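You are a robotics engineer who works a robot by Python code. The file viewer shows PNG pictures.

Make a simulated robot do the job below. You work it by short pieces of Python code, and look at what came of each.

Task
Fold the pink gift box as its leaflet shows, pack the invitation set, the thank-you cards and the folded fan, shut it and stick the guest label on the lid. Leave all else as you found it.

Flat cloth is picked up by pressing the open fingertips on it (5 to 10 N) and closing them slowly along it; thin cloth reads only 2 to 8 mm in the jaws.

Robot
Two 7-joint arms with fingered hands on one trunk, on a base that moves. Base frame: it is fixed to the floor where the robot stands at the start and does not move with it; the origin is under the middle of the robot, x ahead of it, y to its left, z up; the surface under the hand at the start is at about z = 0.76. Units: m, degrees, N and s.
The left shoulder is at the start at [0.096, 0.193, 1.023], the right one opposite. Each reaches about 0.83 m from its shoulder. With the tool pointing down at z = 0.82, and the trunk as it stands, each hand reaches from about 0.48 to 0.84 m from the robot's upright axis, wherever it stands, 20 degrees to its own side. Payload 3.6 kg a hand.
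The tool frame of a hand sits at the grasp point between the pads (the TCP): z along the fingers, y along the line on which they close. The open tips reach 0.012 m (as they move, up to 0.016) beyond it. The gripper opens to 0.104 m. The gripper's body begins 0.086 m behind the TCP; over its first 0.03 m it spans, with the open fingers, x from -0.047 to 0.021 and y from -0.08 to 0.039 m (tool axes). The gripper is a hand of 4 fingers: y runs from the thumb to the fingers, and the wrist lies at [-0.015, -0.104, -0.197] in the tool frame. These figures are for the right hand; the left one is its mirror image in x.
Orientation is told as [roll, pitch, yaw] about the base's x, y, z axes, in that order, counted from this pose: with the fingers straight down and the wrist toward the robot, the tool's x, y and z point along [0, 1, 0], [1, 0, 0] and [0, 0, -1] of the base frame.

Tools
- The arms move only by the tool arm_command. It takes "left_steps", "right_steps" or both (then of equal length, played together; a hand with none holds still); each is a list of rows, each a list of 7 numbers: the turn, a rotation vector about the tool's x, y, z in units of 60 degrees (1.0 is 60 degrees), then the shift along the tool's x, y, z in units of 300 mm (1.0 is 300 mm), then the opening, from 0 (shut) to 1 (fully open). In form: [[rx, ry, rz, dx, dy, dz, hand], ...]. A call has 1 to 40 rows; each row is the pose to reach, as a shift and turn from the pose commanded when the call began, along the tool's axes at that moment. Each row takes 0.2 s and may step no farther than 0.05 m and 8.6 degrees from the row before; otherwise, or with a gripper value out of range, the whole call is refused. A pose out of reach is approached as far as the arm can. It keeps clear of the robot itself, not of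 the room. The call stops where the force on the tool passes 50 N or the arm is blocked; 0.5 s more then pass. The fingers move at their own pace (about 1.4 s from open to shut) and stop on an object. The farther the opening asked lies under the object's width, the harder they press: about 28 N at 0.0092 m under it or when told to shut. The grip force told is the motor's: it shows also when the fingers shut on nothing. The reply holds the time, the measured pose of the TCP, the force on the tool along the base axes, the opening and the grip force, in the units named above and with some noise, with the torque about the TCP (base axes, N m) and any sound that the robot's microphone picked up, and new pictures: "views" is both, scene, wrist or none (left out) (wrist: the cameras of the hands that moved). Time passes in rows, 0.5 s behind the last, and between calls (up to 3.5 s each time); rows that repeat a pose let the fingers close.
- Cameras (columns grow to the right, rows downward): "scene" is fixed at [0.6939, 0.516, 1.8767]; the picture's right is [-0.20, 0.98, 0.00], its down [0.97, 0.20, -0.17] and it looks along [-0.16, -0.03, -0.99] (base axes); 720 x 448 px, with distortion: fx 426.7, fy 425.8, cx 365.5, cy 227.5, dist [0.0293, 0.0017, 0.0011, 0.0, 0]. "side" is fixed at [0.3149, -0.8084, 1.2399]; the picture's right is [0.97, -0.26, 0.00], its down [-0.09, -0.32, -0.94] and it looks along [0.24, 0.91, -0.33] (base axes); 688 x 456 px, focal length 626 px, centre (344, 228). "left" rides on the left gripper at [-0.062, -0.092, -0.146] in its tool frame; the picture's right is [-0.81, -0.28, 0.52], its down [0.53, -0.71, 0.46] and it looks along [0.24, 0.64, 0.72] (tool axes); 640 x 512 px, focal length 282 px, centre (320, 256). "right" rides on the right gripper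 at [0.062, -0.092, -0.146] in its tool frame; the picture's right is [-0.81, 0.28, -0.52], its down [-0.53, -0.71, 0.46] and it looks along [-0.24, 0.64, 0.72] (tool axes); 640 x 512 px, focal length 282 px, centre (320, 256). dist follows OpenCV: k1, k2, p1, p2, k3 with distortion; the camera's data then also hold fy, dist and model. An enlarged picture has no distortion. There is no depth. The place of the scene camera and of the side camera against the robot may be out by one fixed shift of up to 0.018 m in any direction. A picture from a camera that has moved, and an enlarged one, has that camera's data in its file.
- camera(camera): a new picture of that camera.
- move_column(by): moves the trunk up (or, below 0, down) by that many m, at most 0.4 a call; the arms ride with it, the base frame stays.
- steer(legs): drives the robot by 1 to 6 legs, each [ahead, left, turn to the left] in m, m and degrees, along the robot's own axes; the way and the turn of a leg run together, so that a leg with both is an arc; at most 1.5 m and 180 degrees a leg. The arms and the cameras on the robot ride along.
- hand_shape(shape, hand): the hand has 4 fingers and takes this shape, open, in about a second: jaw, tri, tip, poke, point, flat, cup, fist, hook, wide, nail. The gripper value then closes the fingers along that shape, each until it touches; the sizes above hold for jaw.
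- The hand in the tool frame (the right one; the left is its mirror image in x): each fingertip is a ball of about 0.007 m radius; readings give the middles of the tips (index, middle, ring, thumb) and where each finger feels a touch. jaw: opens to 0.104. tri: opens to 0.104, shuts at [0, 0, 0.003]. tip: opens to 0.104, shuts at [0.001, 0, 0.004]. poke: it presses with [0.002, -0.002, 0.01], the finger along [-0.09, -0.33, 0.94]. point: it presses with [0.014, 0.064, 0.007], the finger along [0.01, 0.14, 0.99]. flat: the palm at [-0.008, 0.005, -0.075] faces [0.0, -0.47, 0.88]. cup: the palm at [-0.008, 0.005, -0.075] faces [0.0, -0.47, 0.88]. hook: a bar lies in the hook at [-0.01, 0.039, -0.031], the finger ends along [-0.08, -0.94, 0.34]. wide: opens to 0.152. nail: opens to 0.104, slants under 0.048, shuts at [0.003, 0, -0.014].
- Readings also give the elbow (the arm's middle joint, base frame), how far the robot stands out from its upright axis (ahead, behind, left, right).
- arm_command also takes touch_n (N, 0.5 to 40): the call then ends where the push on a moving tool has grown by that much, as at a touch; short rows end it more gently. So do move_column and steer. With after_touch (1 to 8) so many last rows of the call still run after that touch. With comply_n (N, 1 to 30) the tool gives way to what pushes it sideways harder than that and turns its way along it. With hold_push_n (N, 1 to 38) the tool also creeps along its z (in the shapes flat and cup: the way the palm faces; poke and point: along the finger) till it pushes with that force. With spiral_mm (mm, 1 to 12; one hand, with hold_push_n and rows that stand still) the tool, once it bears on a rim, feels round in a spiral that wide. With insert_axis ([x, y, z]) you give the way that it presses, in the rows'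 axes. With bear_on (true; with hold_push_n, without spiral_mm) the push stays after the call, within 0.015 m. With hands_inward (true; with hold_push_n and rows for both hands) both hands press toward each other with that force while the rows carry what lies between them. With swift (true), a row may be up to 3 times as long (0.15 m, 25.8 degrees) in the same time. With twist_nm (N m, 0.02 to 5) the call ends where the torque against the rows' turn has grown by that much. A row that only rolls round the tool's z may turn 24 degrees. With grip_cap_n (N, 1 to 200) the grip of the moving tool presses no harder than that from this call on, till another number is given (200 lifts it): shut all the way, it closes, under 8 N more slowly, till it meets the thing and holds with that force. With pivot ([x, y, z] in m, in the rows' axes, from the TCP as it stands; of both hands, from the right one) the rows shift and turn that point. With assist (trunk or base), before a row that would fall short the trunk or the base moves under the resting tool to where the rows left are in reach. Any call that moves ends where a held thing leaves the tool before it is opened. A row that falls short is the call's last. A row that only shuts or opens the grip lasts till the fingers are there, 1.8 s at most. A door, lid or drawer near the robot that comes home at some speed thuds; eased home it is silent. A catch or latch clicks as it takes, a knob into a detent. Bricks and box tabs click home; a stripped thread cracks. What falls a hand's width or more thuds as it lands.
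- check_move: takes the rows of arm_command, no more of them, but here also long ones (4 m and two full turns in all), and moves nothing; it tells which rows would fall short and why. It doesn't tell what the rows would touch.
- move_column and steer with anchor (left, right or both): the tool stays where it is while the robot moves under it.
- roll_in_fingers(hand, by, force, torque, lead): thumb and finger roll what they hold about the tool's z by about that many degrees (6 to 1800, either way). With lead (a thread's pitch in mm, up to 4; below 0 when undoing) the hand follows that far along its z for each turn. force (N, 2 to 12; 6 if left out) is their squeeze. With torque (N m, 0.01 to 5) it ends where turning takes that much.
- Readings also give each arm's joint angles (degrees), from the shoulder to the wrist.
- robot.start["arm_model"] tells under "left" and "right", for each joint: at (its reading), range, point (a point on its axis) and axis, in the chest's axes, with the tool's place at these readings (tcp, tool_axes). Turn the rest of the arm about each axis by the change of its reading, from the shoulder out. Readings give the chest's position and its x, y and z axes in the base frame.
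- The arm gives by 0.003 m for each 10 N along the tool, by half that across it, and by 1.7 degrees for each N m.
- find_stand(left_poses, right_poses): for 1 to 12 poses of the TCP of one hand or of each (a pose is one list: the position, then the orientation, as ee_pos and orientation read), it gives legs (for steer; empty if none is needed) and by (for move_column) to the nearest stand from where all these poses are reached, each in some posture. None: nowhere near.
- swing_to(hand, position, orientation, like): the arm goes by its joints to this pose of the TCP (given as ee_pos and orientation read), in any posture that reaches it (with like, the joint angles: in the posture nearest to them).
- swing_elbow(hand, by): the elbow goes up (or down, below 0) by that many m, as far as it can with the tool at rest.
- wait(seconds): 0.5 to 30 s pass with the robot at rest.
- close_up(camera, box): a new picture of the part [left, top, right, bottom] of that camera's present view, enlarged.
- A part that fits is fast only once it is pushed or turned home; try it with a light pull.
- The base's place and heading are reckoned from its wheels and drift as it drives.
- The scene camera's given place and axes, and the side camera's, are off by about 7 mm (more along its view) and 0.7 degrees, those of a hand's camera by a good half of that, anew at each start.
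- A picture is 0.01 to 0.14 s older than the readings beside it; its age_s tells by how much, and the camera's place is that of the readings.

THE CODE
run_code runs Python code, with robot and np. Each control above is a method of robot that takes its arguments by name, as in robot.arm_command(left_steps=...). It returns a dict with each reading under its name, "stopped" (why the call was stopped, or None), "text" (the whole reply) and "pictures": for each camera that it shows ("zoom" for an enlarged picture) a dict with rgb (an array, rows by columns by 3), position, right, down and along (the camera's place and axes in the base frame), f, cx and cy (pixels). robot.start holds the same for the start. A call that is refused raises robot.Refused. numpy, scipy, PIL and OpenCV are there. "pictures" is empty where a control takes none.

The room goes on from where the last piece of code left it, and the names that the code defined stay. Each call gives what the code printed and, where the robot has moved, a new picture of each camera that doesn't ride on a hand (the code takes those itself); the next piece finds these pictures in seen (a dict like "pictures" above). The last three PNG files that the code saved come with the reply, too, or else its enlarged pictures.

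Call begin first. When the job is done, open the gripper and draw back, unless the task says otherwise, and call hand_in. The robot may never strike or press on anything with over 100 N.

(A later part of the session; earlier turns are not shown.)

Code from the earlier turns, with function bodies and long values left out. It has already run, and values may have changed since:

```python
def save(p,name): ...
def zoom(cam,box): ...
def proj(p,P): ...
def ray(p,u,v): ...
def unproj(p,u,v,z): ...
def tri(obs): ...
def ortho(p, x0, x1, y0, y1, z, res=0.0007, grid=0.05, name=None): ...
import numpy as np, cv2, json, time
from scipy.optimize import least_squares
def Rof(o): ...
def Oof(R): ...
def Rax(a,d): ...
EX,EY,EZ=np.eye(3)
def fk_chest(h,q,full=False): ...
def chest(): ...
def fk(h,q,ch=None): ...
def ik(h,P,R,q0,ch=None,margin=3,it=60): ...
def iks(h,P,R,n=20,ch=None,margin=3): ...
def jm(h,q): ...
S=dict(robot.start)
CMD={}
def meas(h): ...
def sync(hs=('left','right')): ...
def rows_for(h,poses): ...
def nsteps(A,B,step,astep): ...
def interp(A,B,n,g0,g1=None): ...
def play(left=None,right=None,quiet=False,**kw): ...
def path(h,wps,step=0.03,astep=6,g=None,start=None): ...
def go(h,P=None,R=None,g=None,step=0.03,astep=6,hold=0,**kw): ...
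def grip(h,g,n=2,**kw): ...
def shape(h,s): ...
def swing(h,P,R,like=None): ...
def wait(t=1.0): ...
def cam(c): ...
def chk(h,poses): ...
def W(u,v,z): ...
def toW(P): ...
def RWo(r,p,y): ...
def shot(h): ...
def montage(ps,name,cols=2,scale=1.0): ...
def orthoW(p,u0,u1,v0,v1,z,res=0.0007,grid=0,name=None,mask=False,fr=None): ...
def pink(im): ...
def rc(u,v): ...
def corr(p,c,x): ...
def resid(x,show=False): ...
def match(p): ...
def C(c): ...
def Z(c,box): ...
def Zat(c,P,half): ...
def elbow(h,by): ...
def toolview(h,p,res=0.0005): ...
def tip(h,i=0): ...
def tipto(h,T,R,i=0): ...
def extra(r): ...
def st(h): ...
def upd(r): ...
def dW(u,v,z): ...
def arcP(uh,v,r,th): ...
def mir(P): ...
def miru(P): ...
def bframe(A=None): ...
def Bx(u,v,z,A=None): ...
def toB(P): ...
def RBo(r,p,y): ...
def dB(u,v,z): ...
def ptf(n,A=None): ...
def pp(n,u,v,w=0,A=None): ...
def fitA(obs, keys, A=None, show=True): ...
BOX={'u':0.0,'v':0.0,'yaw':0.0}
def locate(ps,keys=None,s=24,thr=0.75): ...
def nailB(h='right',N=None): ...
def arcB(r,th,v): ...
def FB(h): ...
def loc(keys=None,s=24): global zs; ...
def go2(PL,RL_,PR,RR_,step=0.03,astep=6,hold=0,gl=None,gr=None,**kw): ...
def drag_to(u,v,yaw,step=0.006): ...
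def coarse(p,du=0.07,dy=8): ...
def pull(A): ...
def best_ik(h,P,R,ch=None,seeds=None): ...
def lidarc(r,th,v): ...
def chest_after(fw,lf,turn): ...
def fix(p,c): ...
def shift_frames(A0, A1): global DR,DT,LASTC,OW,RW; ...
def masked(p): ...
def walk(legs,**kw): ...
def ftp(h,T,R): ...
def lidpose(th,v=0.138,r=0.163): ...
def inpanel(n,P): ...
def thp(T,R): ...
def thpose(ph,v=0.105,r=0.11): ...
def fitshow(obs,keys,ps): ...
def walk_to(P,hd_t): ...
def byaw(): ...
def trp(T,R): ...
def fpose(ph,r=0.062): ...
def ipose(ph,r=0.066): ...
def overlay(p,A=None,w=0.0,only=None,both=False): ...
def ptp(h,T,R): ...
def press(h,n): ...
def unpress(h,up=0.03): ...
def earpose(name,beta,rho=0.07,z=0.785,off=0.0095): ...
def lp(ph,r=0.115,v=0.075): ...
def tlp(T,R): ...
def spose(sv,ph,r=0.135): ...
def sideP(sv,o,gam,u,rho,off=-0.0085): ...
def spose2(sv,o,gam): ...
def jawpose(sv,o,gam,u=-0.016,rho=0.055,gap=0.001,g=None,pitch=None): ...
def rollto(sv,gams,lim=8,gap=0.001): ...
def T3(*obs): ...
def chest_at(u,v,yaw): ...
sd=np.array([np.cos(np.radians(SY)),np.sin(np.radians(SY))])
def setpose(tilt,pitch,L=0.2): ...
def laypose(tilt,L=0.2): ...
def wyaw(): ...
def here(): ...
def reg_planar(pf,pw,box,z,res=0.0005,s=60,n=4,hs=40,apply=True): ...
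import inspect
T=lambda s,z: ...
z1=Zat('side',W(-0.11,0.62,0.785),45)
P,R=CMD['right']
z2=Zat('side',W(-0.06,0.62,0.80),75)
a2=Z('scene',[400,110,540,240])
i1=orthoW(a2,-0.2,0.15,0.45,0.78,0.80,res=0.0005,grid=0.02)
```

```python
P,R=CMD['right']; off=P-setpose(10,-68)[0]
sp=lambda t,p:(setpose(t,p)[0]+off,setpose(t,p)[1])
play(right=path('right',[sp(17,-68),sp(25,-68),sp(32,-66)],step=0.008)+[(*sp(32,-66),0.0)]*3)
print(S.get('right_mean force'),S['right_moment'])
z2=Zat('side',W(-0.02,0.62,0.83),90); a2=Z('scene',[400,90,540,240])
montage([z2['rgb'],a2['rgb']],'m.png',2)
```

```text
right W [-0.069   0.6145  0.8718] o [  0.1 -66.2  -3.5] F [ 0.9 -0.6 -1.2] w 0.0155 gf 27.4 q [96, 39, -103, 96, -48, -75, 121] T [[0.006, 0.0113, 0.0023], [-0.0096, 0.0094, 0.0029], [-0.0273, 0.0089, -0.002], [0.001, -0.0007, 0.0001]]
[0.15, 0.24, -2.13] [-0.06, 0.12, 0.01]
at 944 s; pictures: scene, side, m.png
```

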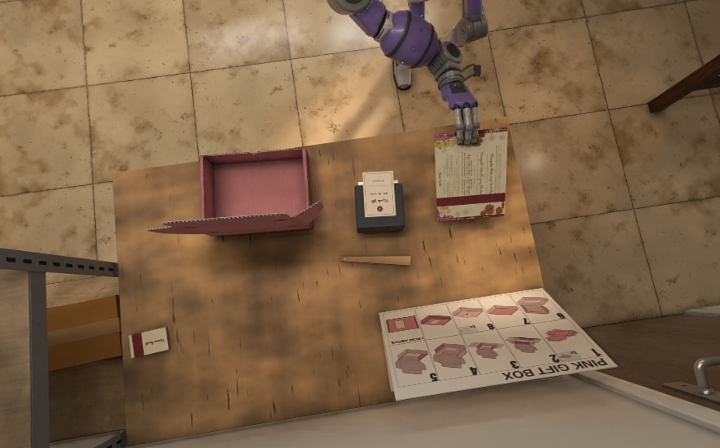

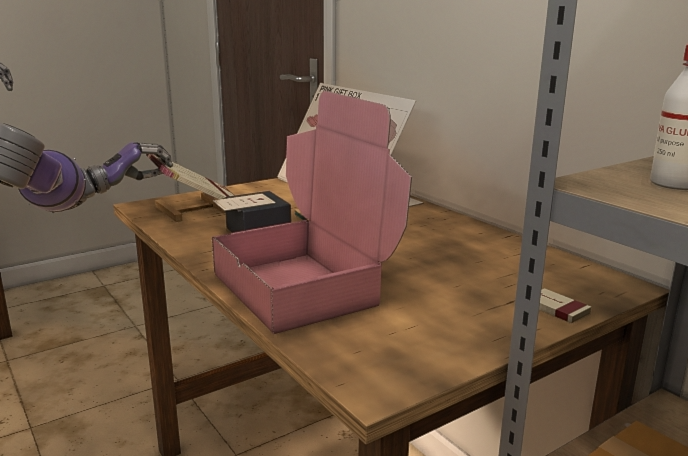

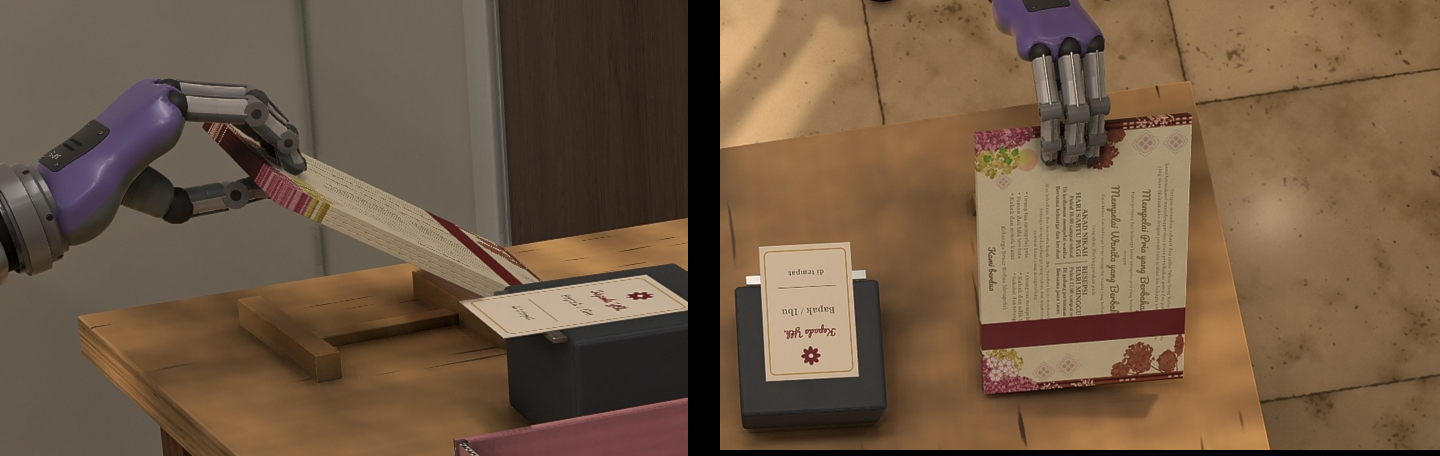

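```python
play(right=path('right',[sp(40,-55),sp(50,-42),sp(62,-29),sp(75,-15)],step=0.012,astep=4)+[(*sp(75,-15),0.0)]*3)
print(S.get('right_mean force'),S['right_moment'])
z1=Zat('side',W(0.05,0.62,0.88),90)
P,R=CMD['right']
go('right',P+dW(0,0,0.025),R,step=0.008,hold=4)
print(S.get('right_mean force'),S['right_moment'])
z2=Zat('side',W(0.05,0.62,0.88),90); a2=Z('scene',[400,90,540,240]); pr=C('right')
montage([z1['rgb'],z2['rgb'],a2['rgb'],pr['rgb']],'m.png',2)
```

```text
right W [0.0464 0.6076 0.9627] o [ -0.2 -15.2  -3.3] F [ 0.5 -0.4 -3.3] w 0.0148 gf 27.7 q [127, 24, -98, 60, 58, -48, 52] T [[0.0064, 0.0118, 0.0028], [-0.0102, 0.0098, 0.0027], [-0.0265, 0.009, 0.0], [0.0007, -0.0014, 0.0008]]
[-0.1, -0.11, -2.56] [-0.06, 0.03, 0.03]
right W [0.0471 0.607  0.9867] o [ -0.2 -15.2  -3.3] F [-0.1  0.5 -1.7] w 0.0148 gf 28.0 q [130, 24, -97, 59, 61, -50, 50] T [[0.0054, 0.0112, 0.0033], [-0.0114, 0.0097, 0.003], [-0.0265, 0.0084, -0.0002], [0.001, -0.0018, 0.0004]]
[-0.11, -0.02, -2.51] [-0.01, 0.07, 0.0]
at 949 s; pictures: scene, side, m.png
```

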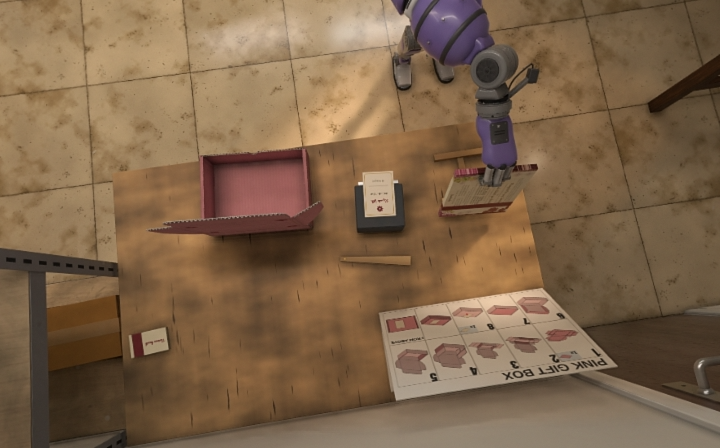

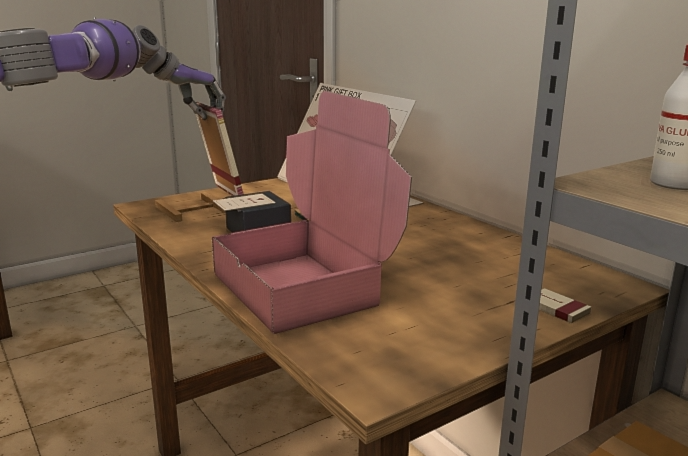

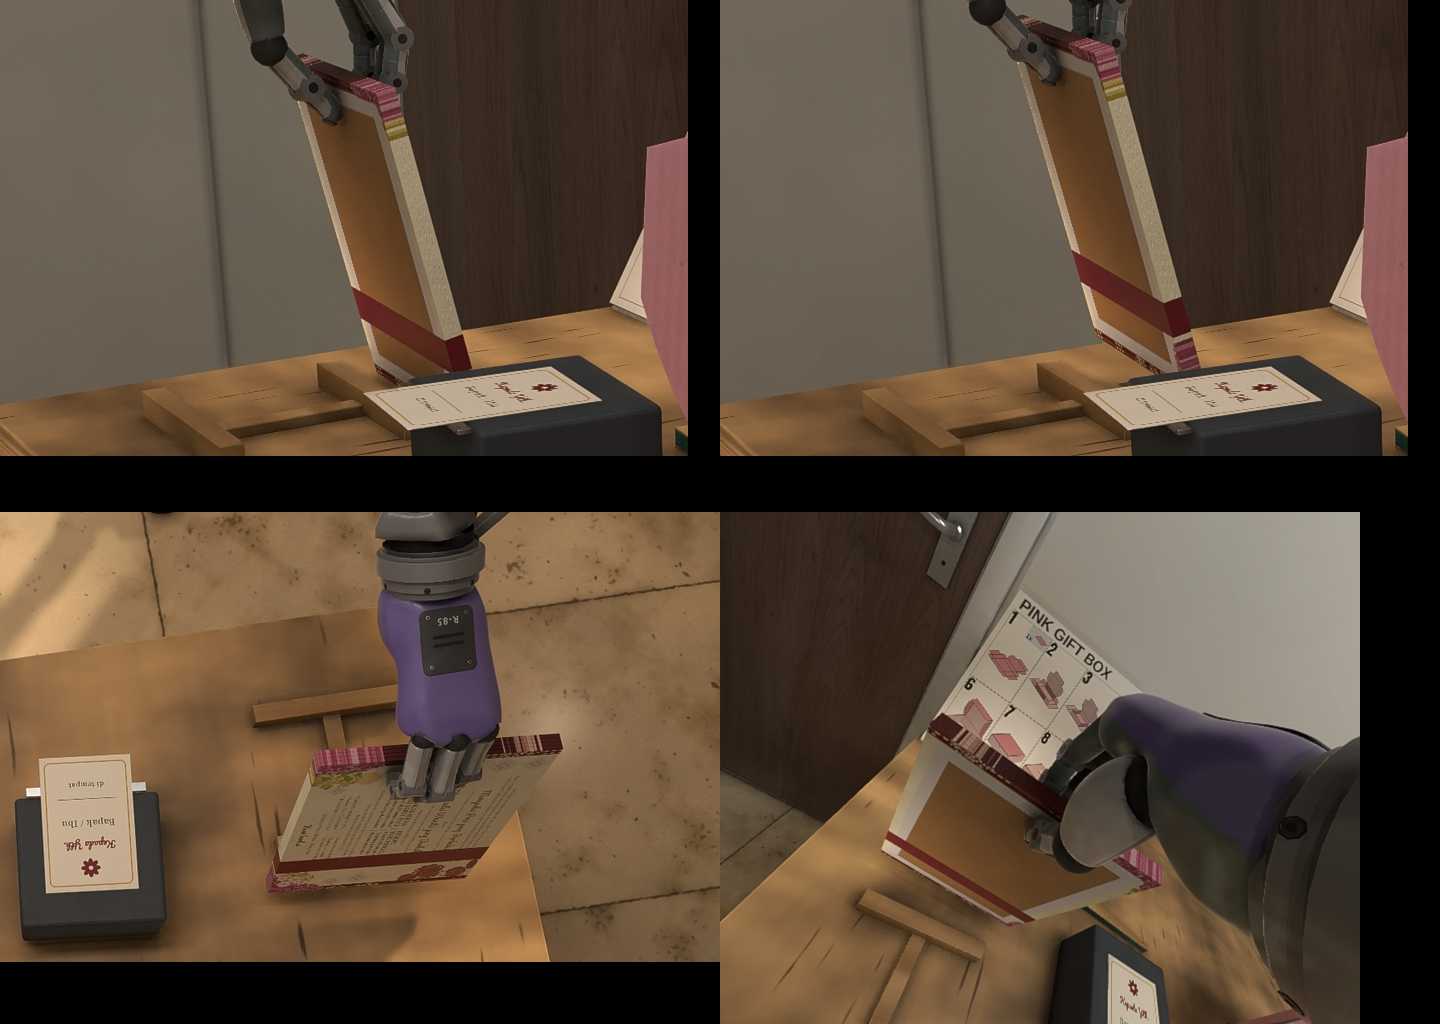

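```python
from scipy.spatial.transform import Rotation as Rot
Pm,Rm=meas('right')
# set corners in own frame = tool-like axes: x left(+), y top(+), z far(+), origin at grasped-edge centre
def sc_(x,y,z,d=(0.17,0.015,0.22)): return np.array([x*d[0]/2,y*d[1]/2,z*d[2]])
obs=[(a2,(-1,1,0),(315,263)),(a2,(1,1,0),(562,238)),(a2,(-1,-1,0),(317,238)),(a2,(1,-1,0),(560,221)),(a2,(-1,1,1),(267,381)),(a2,(1,1,1),(467,365)),
(z2,(-1,-1,1),(453,372)),(z2,(1,-1,1),(373,336)),(z2,(1,-1,0),(299,27)),(z2,(-1,1,0),(398,48)),(z2,(-1,-1,0),(375,53)),
(pr,(1,-1,0),(210,215)),(pr,(1,1,0),(223,202)),(pr,(1,-1,1),(161,338)),(pr,(-1,-1,1),(291,413)),(pr,(-1,-1,0),(442,373))]
def res_(x):
    Rr=Rot.from_rotvec(np.radians(x[3:6])).as_matrix()
    return np.concatenate([proj(p,(Pm+Rm@(x[:3]/1000+Rr@sc_(*c,d=x[6:9]/1000)))[None])[0]-np.array(px) for p,c,px in obs])
so=least_squares(res_,[0,0,-20,0,0,0,170,15,220],loss='soft_l1'); print(so.x.round(1)); print(res_(so.x).reshape(-1,2).round(1).tolist())
SETX=so.x.copy()
print(S['chest position'],S['trunk travel left (down, up)'],S['stands out'])
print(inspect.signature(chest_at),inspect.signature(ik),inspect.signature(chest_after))
print(BOX)
```

```text
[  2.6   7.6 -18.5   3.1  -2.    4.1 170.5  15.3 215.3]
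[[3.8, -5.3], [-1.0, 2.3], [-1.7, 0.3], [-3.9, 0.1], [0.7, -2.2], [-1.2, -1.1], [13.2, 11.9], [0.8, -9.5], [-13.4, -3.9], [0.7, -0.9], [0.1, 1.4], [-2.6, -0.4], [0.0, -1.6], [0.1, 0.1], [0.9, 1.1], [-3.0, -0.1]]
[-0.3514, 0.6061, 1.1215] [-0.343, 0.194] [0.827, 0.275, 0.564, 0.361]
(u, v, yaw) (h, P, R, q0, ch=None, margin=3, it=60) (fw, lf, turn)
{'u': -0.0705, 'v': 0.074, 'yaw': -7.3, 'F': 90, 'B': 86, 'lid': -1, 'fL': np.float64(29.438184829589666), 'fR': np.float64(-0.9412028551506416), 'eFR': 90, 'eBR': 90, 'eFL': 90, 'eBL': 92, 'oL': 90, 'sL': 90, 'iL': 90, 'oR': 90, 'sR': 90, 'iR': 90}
at 949 s; pictures: none, as the robot has not moved
```

```python
def lay2(tilt,pitch,up=0.0,vlow=0.115,L=0.2):
    t=np.radians(tilt); return Bx(0,vlow-L*np.cos(t),0.768+L*np.sin(t)+up),RBo(0,pitch,90)
posesR=[lay2(75,-15,0.09,0.04),lay2(75,-15,0.01,0.04),lay2(50,-35,0.01),lay2(28,-45),lay2(12,-25)]
posesL=[(Bx(-0.03,0.13,0.82),RBo(0,0,-90))]
ch=chest_at(-0.62,0.06,-5); print(ch)
for (u,v,yw) in [(-0.62,0.06,-5),(-0.62,0.0,10),(-0.62,-0.08,15),(-0.58,-0.1,25),(-0.66,-0.1,15),(-0.62,0.15,0),(-0.62,-0.2,30)]:
    ch=chest_at(u,v,yw); out=[]
    for P,R in posesR:
        q=best_ik('right',P,R,ch); out.append(None if q is None else (int(jm('right',q)),np.round(q).astype(int).tolist()))
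    q=best_ik('left',*posesL[0],ch)
    print((u,v,yw)); [print('   ',o) for o in out]; print('  L',None if q is None else (int(jm('left',q)),np.round(q).astype(int).tolist()))
print([j['range'] for j in robot.start['arm_model']['right']['joints']] if 'joints' in robot.start['arm_model']['right'] else robot.start['arm_model']['right'].keys())
```

```text
(array([ 0.0426, -0.0076,  1.1215]), array([[ 0.7989, -0.3345,  0.4998],
       [ 0.2836,  0.9424,  0.1773],
       [-0.5303,  0.    ,  0.8478]]))
(-0.62, 0.06, -5)
    (48, [121, 26, -69, 82, 114, -66, -34])
    (51, [114, 29, -74, 85, 112, -59, -39])
    (51, [87, 28, -49, 86, 111, -57, -55])
    (42, [73, 29, -40, 78, 122, -62, -78])
    (53, [82, 33, -55, 80, 111, -59, -67])
  L (46, [103, 52, -79, 85, 113, -69, -69])
(-0.62, 0.0, 10)
    (49, [121, 42, -69, 95, 109, -61, -22])
    (46, [113, 44, -74, 98, 105, -52, -25])
    (44, [77, 41, -40, 100, 103, -50, -44])
    (39, [61, 44, -33, 93, 125, -48, -75])
    (49, [69, 48, -45, 95, 106, -49, -58])
  L (41, [113, 32, -91, 65, 123, -73, -83])
(-0.62, -0.08, 15)
    (48, [122, 38, -70, 93, 101, -58, -13])
    (47, [116, 40, -78, 96, 99, -48, -16])
    (43, [101, 48, -76, 100, 116, -25, -42])
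    (44, [63, 43, -39, 97, 120, -37, -69])
    (46, [71, 45, -49, 97, 97, -42, -46])
  L (31, [113, 26, -91, 46, 124, -84, -97])
(-0.58, -0.1, 25)
    (34, [97, 39, -35, 110, 81, -80, 1])
    (30, [87, 43, -39, 113, 77, -70, -3])
    (27, [70, 54, -40, 117, 84, -35, -18])
    (31, [99, 69, -98, 112, 38, 18, 29])
    (30, [62, 63, -49, 113, 92, -28, -34])
  L (31, [116, 16, -100, 45, 132, -83, -101])
(-0.66, -0.1, 15)
    (48, [122, 31, -70, 80, 103, -60, -21])
    (55, [115, 33, -74, 83, 101, -52, -23])
    (56, [86, 33, -48, 88, 99, -44, -41])
    (45, [69, 36, -39, 85, 119, -42, -71])
    (58, [78, 40, -53, 86, 101, -44, -52])
  L None
(-0.62, 0.15, 0)
    (43, [119, 45, -67, 87, 121, -71, -41])
    (45, [111, 48, -70, 90, 119, -63, -47])
    (46, [78, 42, -35, 88, 117, -66, -61])
    (33, [67, 42, -31, 76, 131, -71, -83])
    (46, [73, 46, -41, 79, 116, -68, -76])
  L (49, [106, 34, -82, 81, 108, -65, -59])
(-0.62, -0.2, 30)
    (47, [122, 41, -71, 93, 91, -57, 0])
    (47, [100, 38, -54, 96, 77, -61, -3])
    (41, [102, 51, -77, 102, 86, -18, -9])
    (42, [62, 49, -43, 102, 113, -19, -59])
    (42, [74, 52, -56, 102, 83, -29, -24])
  L None
dict_keys(['at', 'range', 'point', 'axis', 'slides', 'tcp', 'tool_axes'])
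at 949 s; pictures: none, as the robot has not moved
```

```python
R=RWo(0,-10,-3.5)
go('right',W(0.0,0.61,1.04),R,step=0.015)
go('right',W(-0.135,0.60,1.075),R,step=0.02,hold=2)
p_=C('side')
print(here())
walk_to(W(-0.727,0.42,0),S['robot x, y, heading'][2])
st('right'); st('left'); print(here())
```

```text
right W [-0.0009  0.6105  1.041 ] o [  0.1 -10.4  -3.3] F [ 0.6 -0.3 -2.5] w 0.0148 gf 27.9 q [138, 28, -98, 70, 69, -60, 50] T [[0.0043, 0.0095, 0.0041], [-0.0099, 0.0087, 0.0027], [-0.0271, 0.0088, 0.0008], [0.0003, -0.0027, 0.0011]]
right W [-0.1366  0.6014  1.0724] o [  0.2 -10.   -3.4] F [-0.4  0.6 -3.3] w 0.0148 gf 28.1 q [146, 47, -96, 107, 68, -74, 65] T [[0.0057, 0.0094, 0.0034], [-0.0103, 0.0092, 0.0018], [-0.0275, 0.0091, 0.0013], [-0.0005, -0.0023, 0.0007]]
(array([-0.727,  0.779,  0.   ]), np.float64(-2.7))
[-0.2599, 0.2651, 21.9] None 
right W [-0.1308  0.2519  1.0722] o [  0.2 -10.1  -3. ] F [ 0.3  0.3 -3.6] w 0.0147 gf 28.0 q [146, 47, -96, 107, 68, -74, 65] T [[0.0062, 0.0095, 0.0029], [-0.0109, 0.009, 0.0015], [-0.0267, 0.0081, 0.0], [0.0, -0.0034, 0.0008]]
left W [-0.3274  0.7701  1.0206] o [-0.1 -4.7 -8.6] F [-0.3  0.5 -0.6] w 0.1013 gf 0.1 q [107, 110, -56, 135, 92, -61, 24] T None
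(array([-0.721,  0.427,  0.   ]), np.float64(-2.3))
at 957 s; pictures: scene, side
```

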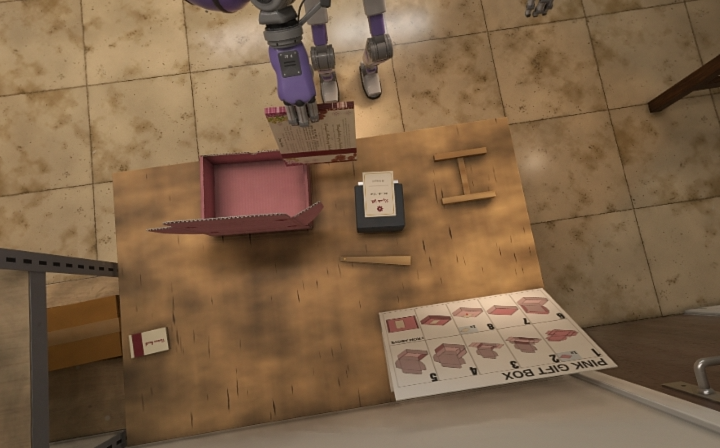

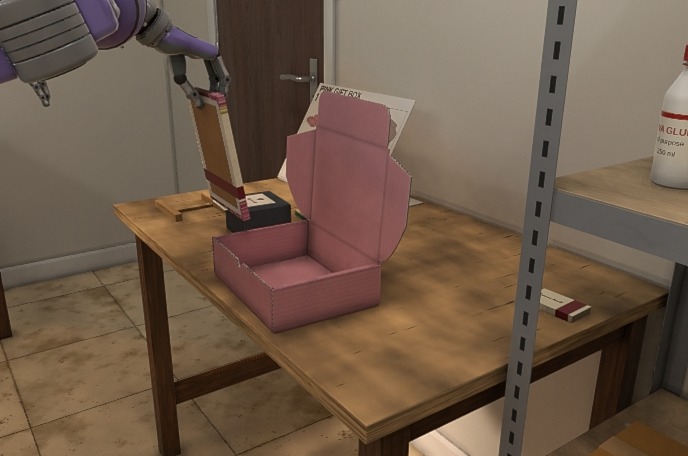

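```python
walk_to(W(-0.727,0.06,0),S['robot x, y, heading'][2]); print(here())
sync('right'); sync('left')
go('right',W(-0.15,-0.06,1.072),RWo(0,-10,55),step=0.02,astep=6)
x,y,hd=S['robot x, y, heading']; d=Rax(EZ,hd).T@(W(-0.62,0.06,0)-[x,y,0])
walk([[float(d[0]),float(d[1]),0]],anchor='right'); print(here())
sync('right'); sync('left'); st('right'); st('left')
pl=C('left'); pr=C('right'); montage([pl['rgb'],pr['rgb']],'m.png',2)
```

```text
[-0.1107, -0.0817, 22.2] None 
(array([-0.727,  0.049,  0.   ]), np.float64(-2.0))
right W [-0.1508 -0.0616  1.071 ] o [ -0.1 -10.   55.3] F [-0.3 -0.3 -2.7] w 0.0142 gf 28.2 q [134, 46, -84, 92, 108, -59, -12] T [[0.007, 0.0099, 0.003], [-0.0105, 0.0097, 0.0022], [-0.0272, 0.0068, 0.0], [0.0001, -0.0032, 0.0005]]
[-0.0176, -0.0283, 22.3] None 
(array([-0.62,  0.06,  0.  ]), np.float64(-1.9))
right W [-0.1527 -0.0612  1.0715] o [ -0.1 -10.   55.1] F [ 0.   1.3 -2.7] w 0.0142 gf 27.7 q [139, 61, -83, 118, 106, -58, 2] T [[0.0076, 0.01, 0.0026], [-0.0105, 0.0095, 0.0021], [-0.0269, 0.0074, 0.0007], [0.0009, -0.0031, 0.0009]]
left W [-0.2268  0.4059  1.0196] o [-0.2 -4.7 -8.6] F [-1.1  0.3 -0.4] w 0.1013 gf 0.1 q [107, 110, -56, 135, 92, -61, 24] T None
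at 966 s; pictures: scene, side, m.png
```

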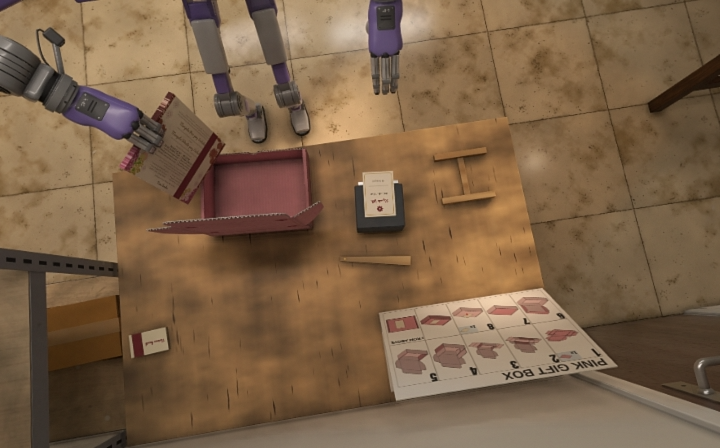

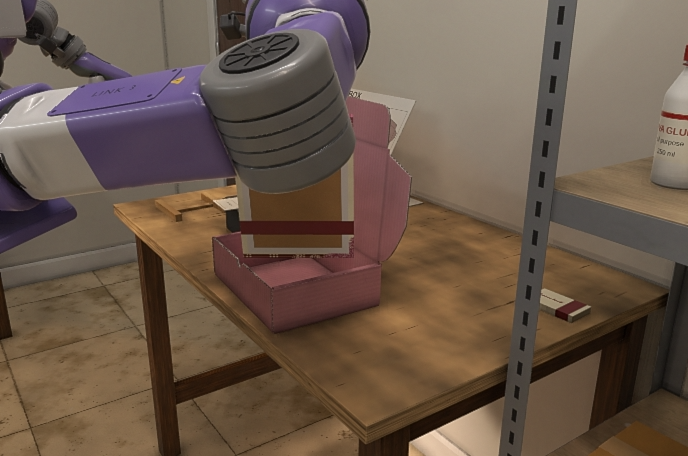

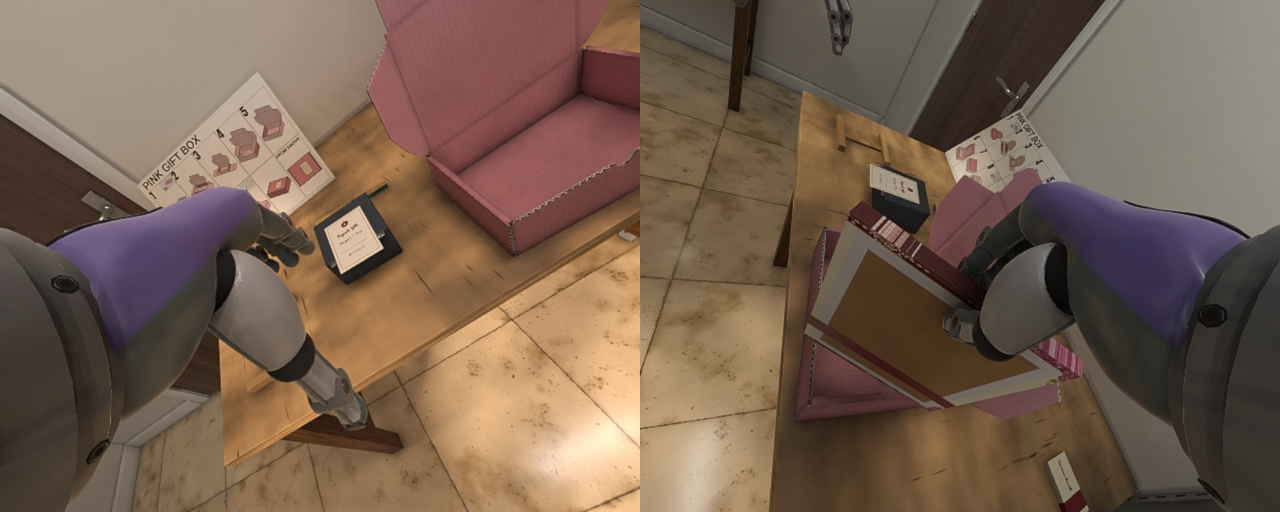

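```python
go('left',W(-0.15,0.36,0.95),RWo(0,0,-30),g=0.5)
pl=C('left'); a=Z('scene',[270,110,430,270])
i1=orthoW(a,-0.2,0.12,0.1,0.5,0.76,res=0.0006,grid=0.02); i2=orthoW(masked(pl),-0.2,0.12,0.1,0.5,0.76,res=0.0006,grid=0.02)
i3=orthoW(a,-0.2,0.12,0.1,0.5,0.836,res=0.0006,grid=0.02); i4=orthoW(masked(pl),-0.2,0.12,0.1,0.5,0.836,res=0.0006,grid=0.02)
montage([i1,i2,i3,i4],'m.png',2)
o=overlay(pl); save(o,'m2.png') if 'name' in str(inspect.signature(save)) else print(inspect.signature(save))
```

```text
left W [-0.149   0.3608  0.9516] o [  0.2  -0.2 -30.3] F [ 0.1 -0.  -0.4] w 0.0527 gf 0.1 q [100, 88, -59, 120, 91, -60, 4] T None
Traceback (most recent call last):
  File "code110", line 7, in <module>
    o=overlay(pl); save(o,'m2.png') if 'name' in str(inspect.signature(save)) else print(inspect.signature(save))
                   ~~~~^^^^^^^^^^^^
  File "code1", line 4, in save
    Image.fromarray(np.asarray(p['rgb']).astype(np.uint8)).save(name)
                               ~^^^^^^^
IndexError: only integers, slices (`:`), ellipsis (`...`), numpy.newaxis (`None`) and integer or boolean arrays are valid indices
at 967 s; pictures: scene, side, m.png
```

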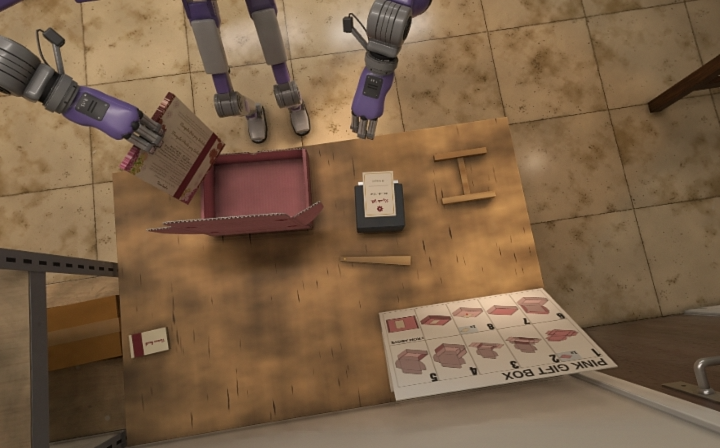

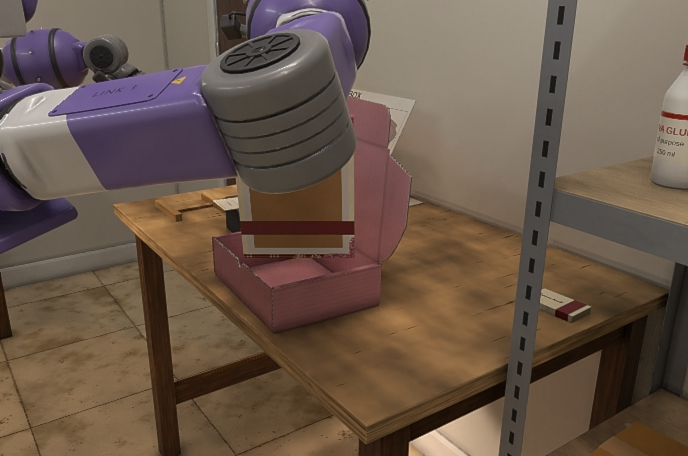

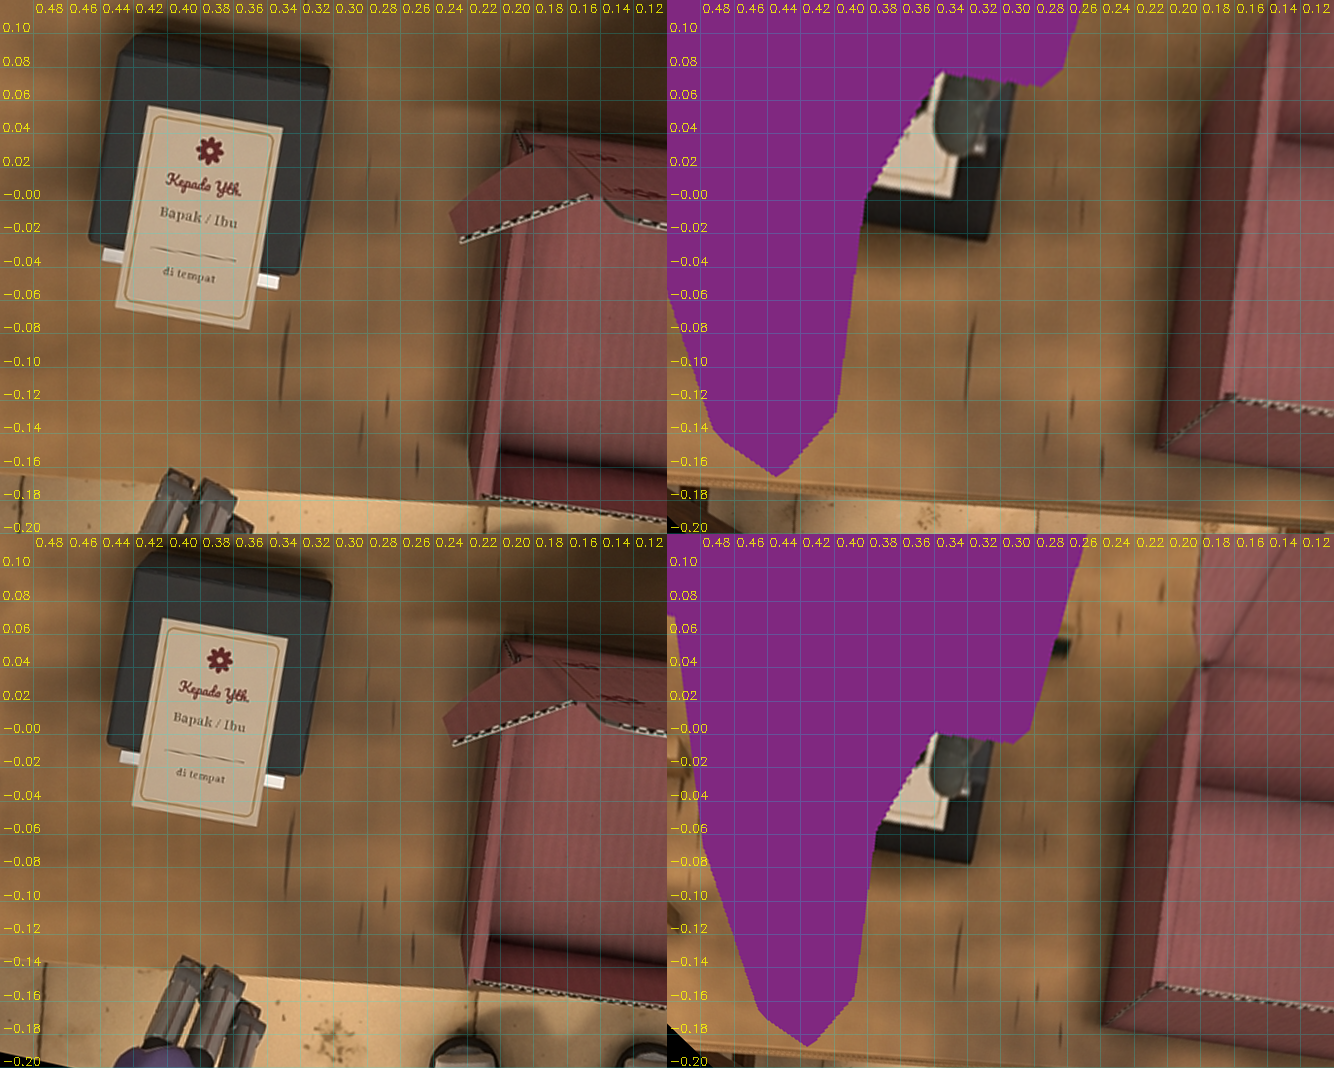

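```python
def wood_matches(pf,pw,pts,z=0.76,res=0.0006,hs=35,s=35,thr=0.7):
    out=[]
    for (u,v) in pts:
        m=(hs+s)*res
        def g(p):
            im=cv2.cvtColor(orthoW(p,u-m,u+m,v-m,v+m,z,res=res),cv2.COLOR_RGB2GRAY).astype(np.float32)
            im=np.log(im+5); return cv2.GaussianBlur(im,(0,0),1.6)-cv2.GaussianBlur(im,(0,0),12)
        A,Bm=g(pf),g(pw); c=hs+s
        T=A[c-hs:c+hs+1,c-hs:c+hs+1]
        r=cv2.matchTemplate(Bm,T,cv2.TM_CCOEFF_NORMED); _,mx,_,(x,y)=cv2.minMaxLoc(r)
        if mx>thr and 0<x<r.shape[1]-1 and 0<y<r.shape[0]-1:
            sx=0.5*(r[y,x-1]-r[y,x+1])/(r[y,x-1]-2*mx+r[y,x+1]); sy=0.5*(r[y-1,x]-r[y+1,x])/(r[y-1,x]-2*mx+r[y+1,x])
            out.append((u,v,-(y+sy-s)*res,-(x+sx-s)*res,mx))
    return out
def reg_fit(M,apply=False,fixyaw=False):
    M=np.array(M); src_=M[:,:2]; dst=src_+M[:,2:4]; c=src_.mean(0)
    f=lambda x:np.r_[((src_-c)@Rax(EZ,x[2])[:2,:2].T+c+x[:2]/1000-dst).ravel()*1000,x[2]*(100 if fixyaw else 0.5)]
    so=least_squares(f,[*(np.median(M[:,2:4],0)*1000),0],loss='cauchy'); print('shift',so.x.round(2),np.linalg.norm(f(so.x)[:-1].reshape(-1,2),axis=1).round(1))
    if apply:
        keep=dict(BOX); shift_frames(dict(BOX,u=c[0],v=c[1],yaw=0),dict(BOX,u=c[0]+so.x[0]/1000,v=c[1]+so.x[1]/1000,yaw=so.x[2])); BOX.update(keep)
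    return so.x
gp=lambda u0,u1,v0,v1,d:[(u,v) for u in np.arange(u0,u1+1e-6,d) for v in np.arange(v0,v1+1e-6,d)]
M1=wood_matches(a,masked(pl),gp(-0.15,0.03,0.255,0.345,0.03))
for m in M1: print(np.round(m[:2],3),np.round(np.array(m[2:4])*1000,1),round(m[4],2))
pr=C('right'); b=Z('scene',[100,150,260,400])
M2=wood_matches(b,masked(pr),gp(0.03,0.25,-0.27,-0.12,0.03))
print()
for m in M2: print(np.round(m[:2],3),np.round(np.array(m[2:4])*1000,1),round(m[4],2))
reg_fit(M1+M2)
```

```text
[-0.15   0.255] [ -1.1 -10.7] 0.93
[-0.15   0.285] [-10.1 -10. ] 0.75
[-0.15   0.315] [-9.7 -9.4] 0.92
[-0.15   0.345] [ -3.4 -16.9] 0.73
[-0.12   0.255] [ -1.  -10.9] 0.97
[-0.12   0.285] [ -0.9 -10.9] 0.98
[-0.12   0.315] [ -1.5 -10.9] 0.98
[-0.12   0.345] [ -1.9 -10.9] 0.99
[-0.09   0.255] [-0.3 -9.6] 0.9
[-0.09   0.285] [ -0.8 -11.1] 0.93
[-0.09   0.315] [  0.8 -11.2] 0.99
[-0.06   0.255] [ -0.5 -11.1] 0.9
[-0.06   0.285] [ -0.7 -11.8] 0.94
[-0.06   0.315] [ 20.7 -14. ] 0.76
[-0.03   0.255] [ -1.2 -11.2] 0.9
[-0.03   0.285] [ -0.8 -11.4] 0.94
[0.    0.255] [ -1.2 -11.3] 0.94
[0.    0.285] [ -1.3 -11.6] 0.95
[0.    0.315] [ 4.3 -9.7] 0.79
[0.03  0.255] [ -2.7 -11.3] 0.74
[0.03  0.285] [ -0.9 -11.3] 0.91
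[0.03  0.315] [-17.   -5.4] 0.72

[ 0.03 -0.18] [-3.3  0.7] 0.7
[ 0.03 -0.15] [ -4.5 -13.2] 0.84
[ 0.06 -0.18] [ -5.1 -11.9] 0.94
[ 0.06 -0.15] [ -4.2 -12.3] 0.92
[ 0.09 -0.18] [ -4.7 -12.7] 0.93
[ 0.09 -0.15] [ -4.1 -12.7] 0.92
[ 0.12 -0.21] [ -4.8 -12.7] 0.95
[ 0.12 -0.18] [ -4.9 -12.6] 0.96
[ 0.12 -0.15] [ -4.5 -12.3] 0.87
[ 0.15 -0.21] [ -5.3 -12.6] 0.96
[ 0.15 -0.18] [ -5.4 -12.6] 0.96
[ 0.15 -0.15] [ -4.5 -13. ] 0.84
[ 0.18 -0.21] [ -4.  -12.9] 0.97
[ 0.18 -0.18] [ -5.1 -12.9] 0.97
[ 0.18 -0.15] [ -4.7 -12.8] 0.86
[ 0.21 -0.24] [  8.6 -10.3] 0.92
[ 0.21 -0.21] [  8.5 -10.6] 0.72
[ 0.21 -0.18] [ -4.7 -13. ] 0.97
[ 0.21 -0.15] [ -5.6 -12.7] 0.73
[ 0.24 -0.27] [ 10.9 -11.7] 0.94
[ 0.24 -0.24] [ 10.6 -10.6] 0.96
[ 0.24 -0.21] [ 10.  -10.8] 0.81
[ 0.24 -0.18] [ -4.5 -13.1] 0.96
[ 0.24 -0.15] [ -4.2 -13. ] 0.91
shift [ -2.93 -11.86  -0.43] [ 0.4  9.   8.9  7.1  0.4  0.3  0.7  1.3  1.5  0.4  1.7  0.9  0.8 21.8  0.1  0.3  0.2  0.2  5.5  1.4  0.4 17.3 12.4  1.5  0.5  0.4  0.5  0.6  0.3  0.4  0.1
  0.5  0.8  0.4  0.8  0.5  0.3 13.9 13.5  0.2  1.3 16.2 15.9 15.   0.2  0.3]
at 967 s; pictures: 720_zoom.png
```

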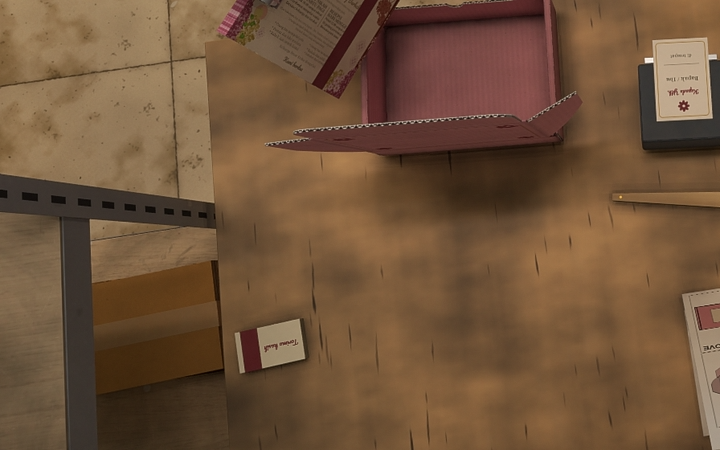

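```python
reg_fit(M1+M2,apply=True)
a=Z('scene',[180,120,340,250]); pl=C('left')
fr=bframe() if 'bframe' in globals() else None
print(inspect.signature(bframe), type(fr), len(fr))
def orthoB(p,u0,u1,v0,v1,z,res=0.0005,grid=0.02):
    O=Bx(0,0,0); Rb=np.stack([dB(1,0,0),dB(0,1,0),dB(0,0,1)],1)
    return orthoW(p,u0,u1,v0,v1,z,res=res,grid=grid,fr=(O,Rb))
i1=orthoB(a,-0.13,0.13,-0.17,0.17,0.836); i2=orthoB(masked(pl),-0.13,0.13,-0.17,0.17,0.836)
i3=orthoB(a,-0.13,0.13,-0.17,0.17,0.763); i4=orthoB(masked(pl),-0.13,0.13,-0.17,0.17,0.763)
montage([i1,i2,i3,i4],'m.png',2)
```

```text
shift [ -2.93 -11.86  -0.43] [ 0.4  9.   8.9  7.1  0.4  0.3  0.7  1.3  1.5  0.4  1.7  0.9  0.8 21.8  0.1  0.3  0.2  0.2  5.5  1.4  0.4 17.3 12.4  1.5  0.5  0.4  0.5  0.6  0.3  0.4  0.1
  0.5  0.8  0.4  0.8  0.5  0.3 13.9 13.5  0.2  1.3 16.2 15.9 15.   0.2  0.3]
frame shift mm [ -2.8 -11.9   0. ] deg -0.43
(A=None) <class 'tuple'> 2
at 967 s; pictures: m.png
```

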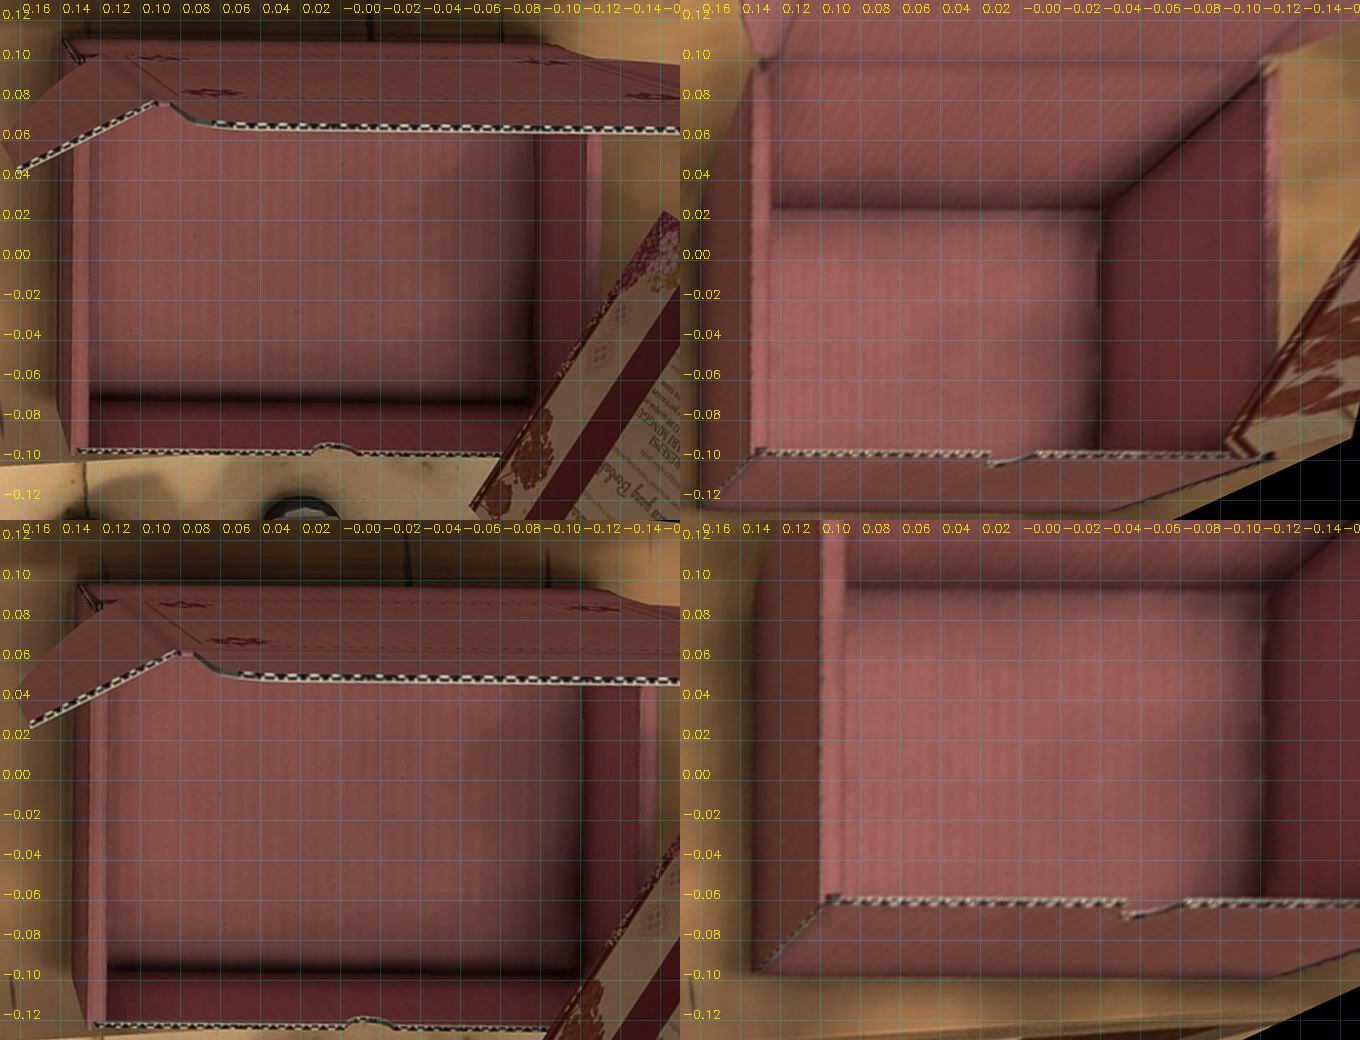

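```python
BOX['v']+=0.001; BOX['yaw']=-7.7
R=RBo(0,-12,88)
go('right',Bx(-0.07,-0.05,1.07),R,step=0.02)
go('right',Bx(-0.012,-0.01,1.06),R,step=0.015,hold=2)
a=Z('scene',[160,110,340,250]); pl=C('left'); pr=C('right'); z2=Z('side',[190,130,430,340])
def setcorn(x=None):
    x=SETX if x is None else x
    Pm,Rm=meas('right'); Rr=Rot.from_rotvec(np.radians(x[3:6])).as_matrix()
    return {(i,j,k):Pm+Rm@(x[:3]/1000+Rr@sc_(i,j,k,d=x[6:9]/1000)) for i in(-1,1) for j in(-1,1) for k in(0,1)}
def drawpts(p,D,sc=1):
    im=cv2.resize(np.ascontiguousarray(p['rgb']),None,fx=sc,fy=sc,interpolation=cv2.INTER_CUBIC)
    for k,P in D.items():
        u,v=(proj(p,np.asarray(P)[None])[0]+0.5)*sc-0.5
        if abs(u)<5000 and abs(v)<5000: cv2.circle(im,(int(round(u)),int(round(v))),2,(0,255,0),-1)
    return im
D=setcorn(); print({k:toB(v).round(3).tolist() for k,v in D.items()})
montage([drawpts(p,D) for p in (a,z2,pl,pr)],'m.png',2)
```

```text
right W [-0.1451  0.0341  1.0704] o [  0.1 -12.1  80. ] F [-0.3  0.3 -2. ] w 0.0141 gf 27.9 q [133, 46, -80, 105, 120, -59, -22] T [[0.0072, 0.0099, 0.0032], [-0.0108, 0.0088, 0.0027], [-0.0268, 0.007, 0.0002], [0.0004, -0.0025, 0.0008]]
right W [-0.0833  0.0676  1.0618] o [  0.1 -12.2  79.9] F [ 0.6  0.1 -2.4] w 0.0145 gf 27.8 q [130, 34, -79, 88, 118, -61, -29] T [[0.0071, 0.0106, 0.0036], [-0.0105, 0.0085, 0.001], [-0.0275, 0.0096, 0.0016], [0.0005, -0.0029, 0.0022]]
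{(-1, -1, 0): [0.07, -0.023, 1.082], (-1, -1, 1): [0.078, 0.01, 0.869], (-1, 1, 0): [0.071, -0.008, 1.084], (-1, 1, 1): [0.08, 0.025, 0.872], (1, -1, 0): [-0.1, -0.003, 1.079], (1, -1, 1): [-0.091, 0.031, 0.866], (1, 1, 0): [-0.098, 0.012, 1.081], (1, 1, 1): [-0.09, 0.046, 0.869]}
at 970 s; pictures: scene, side, m.png
```

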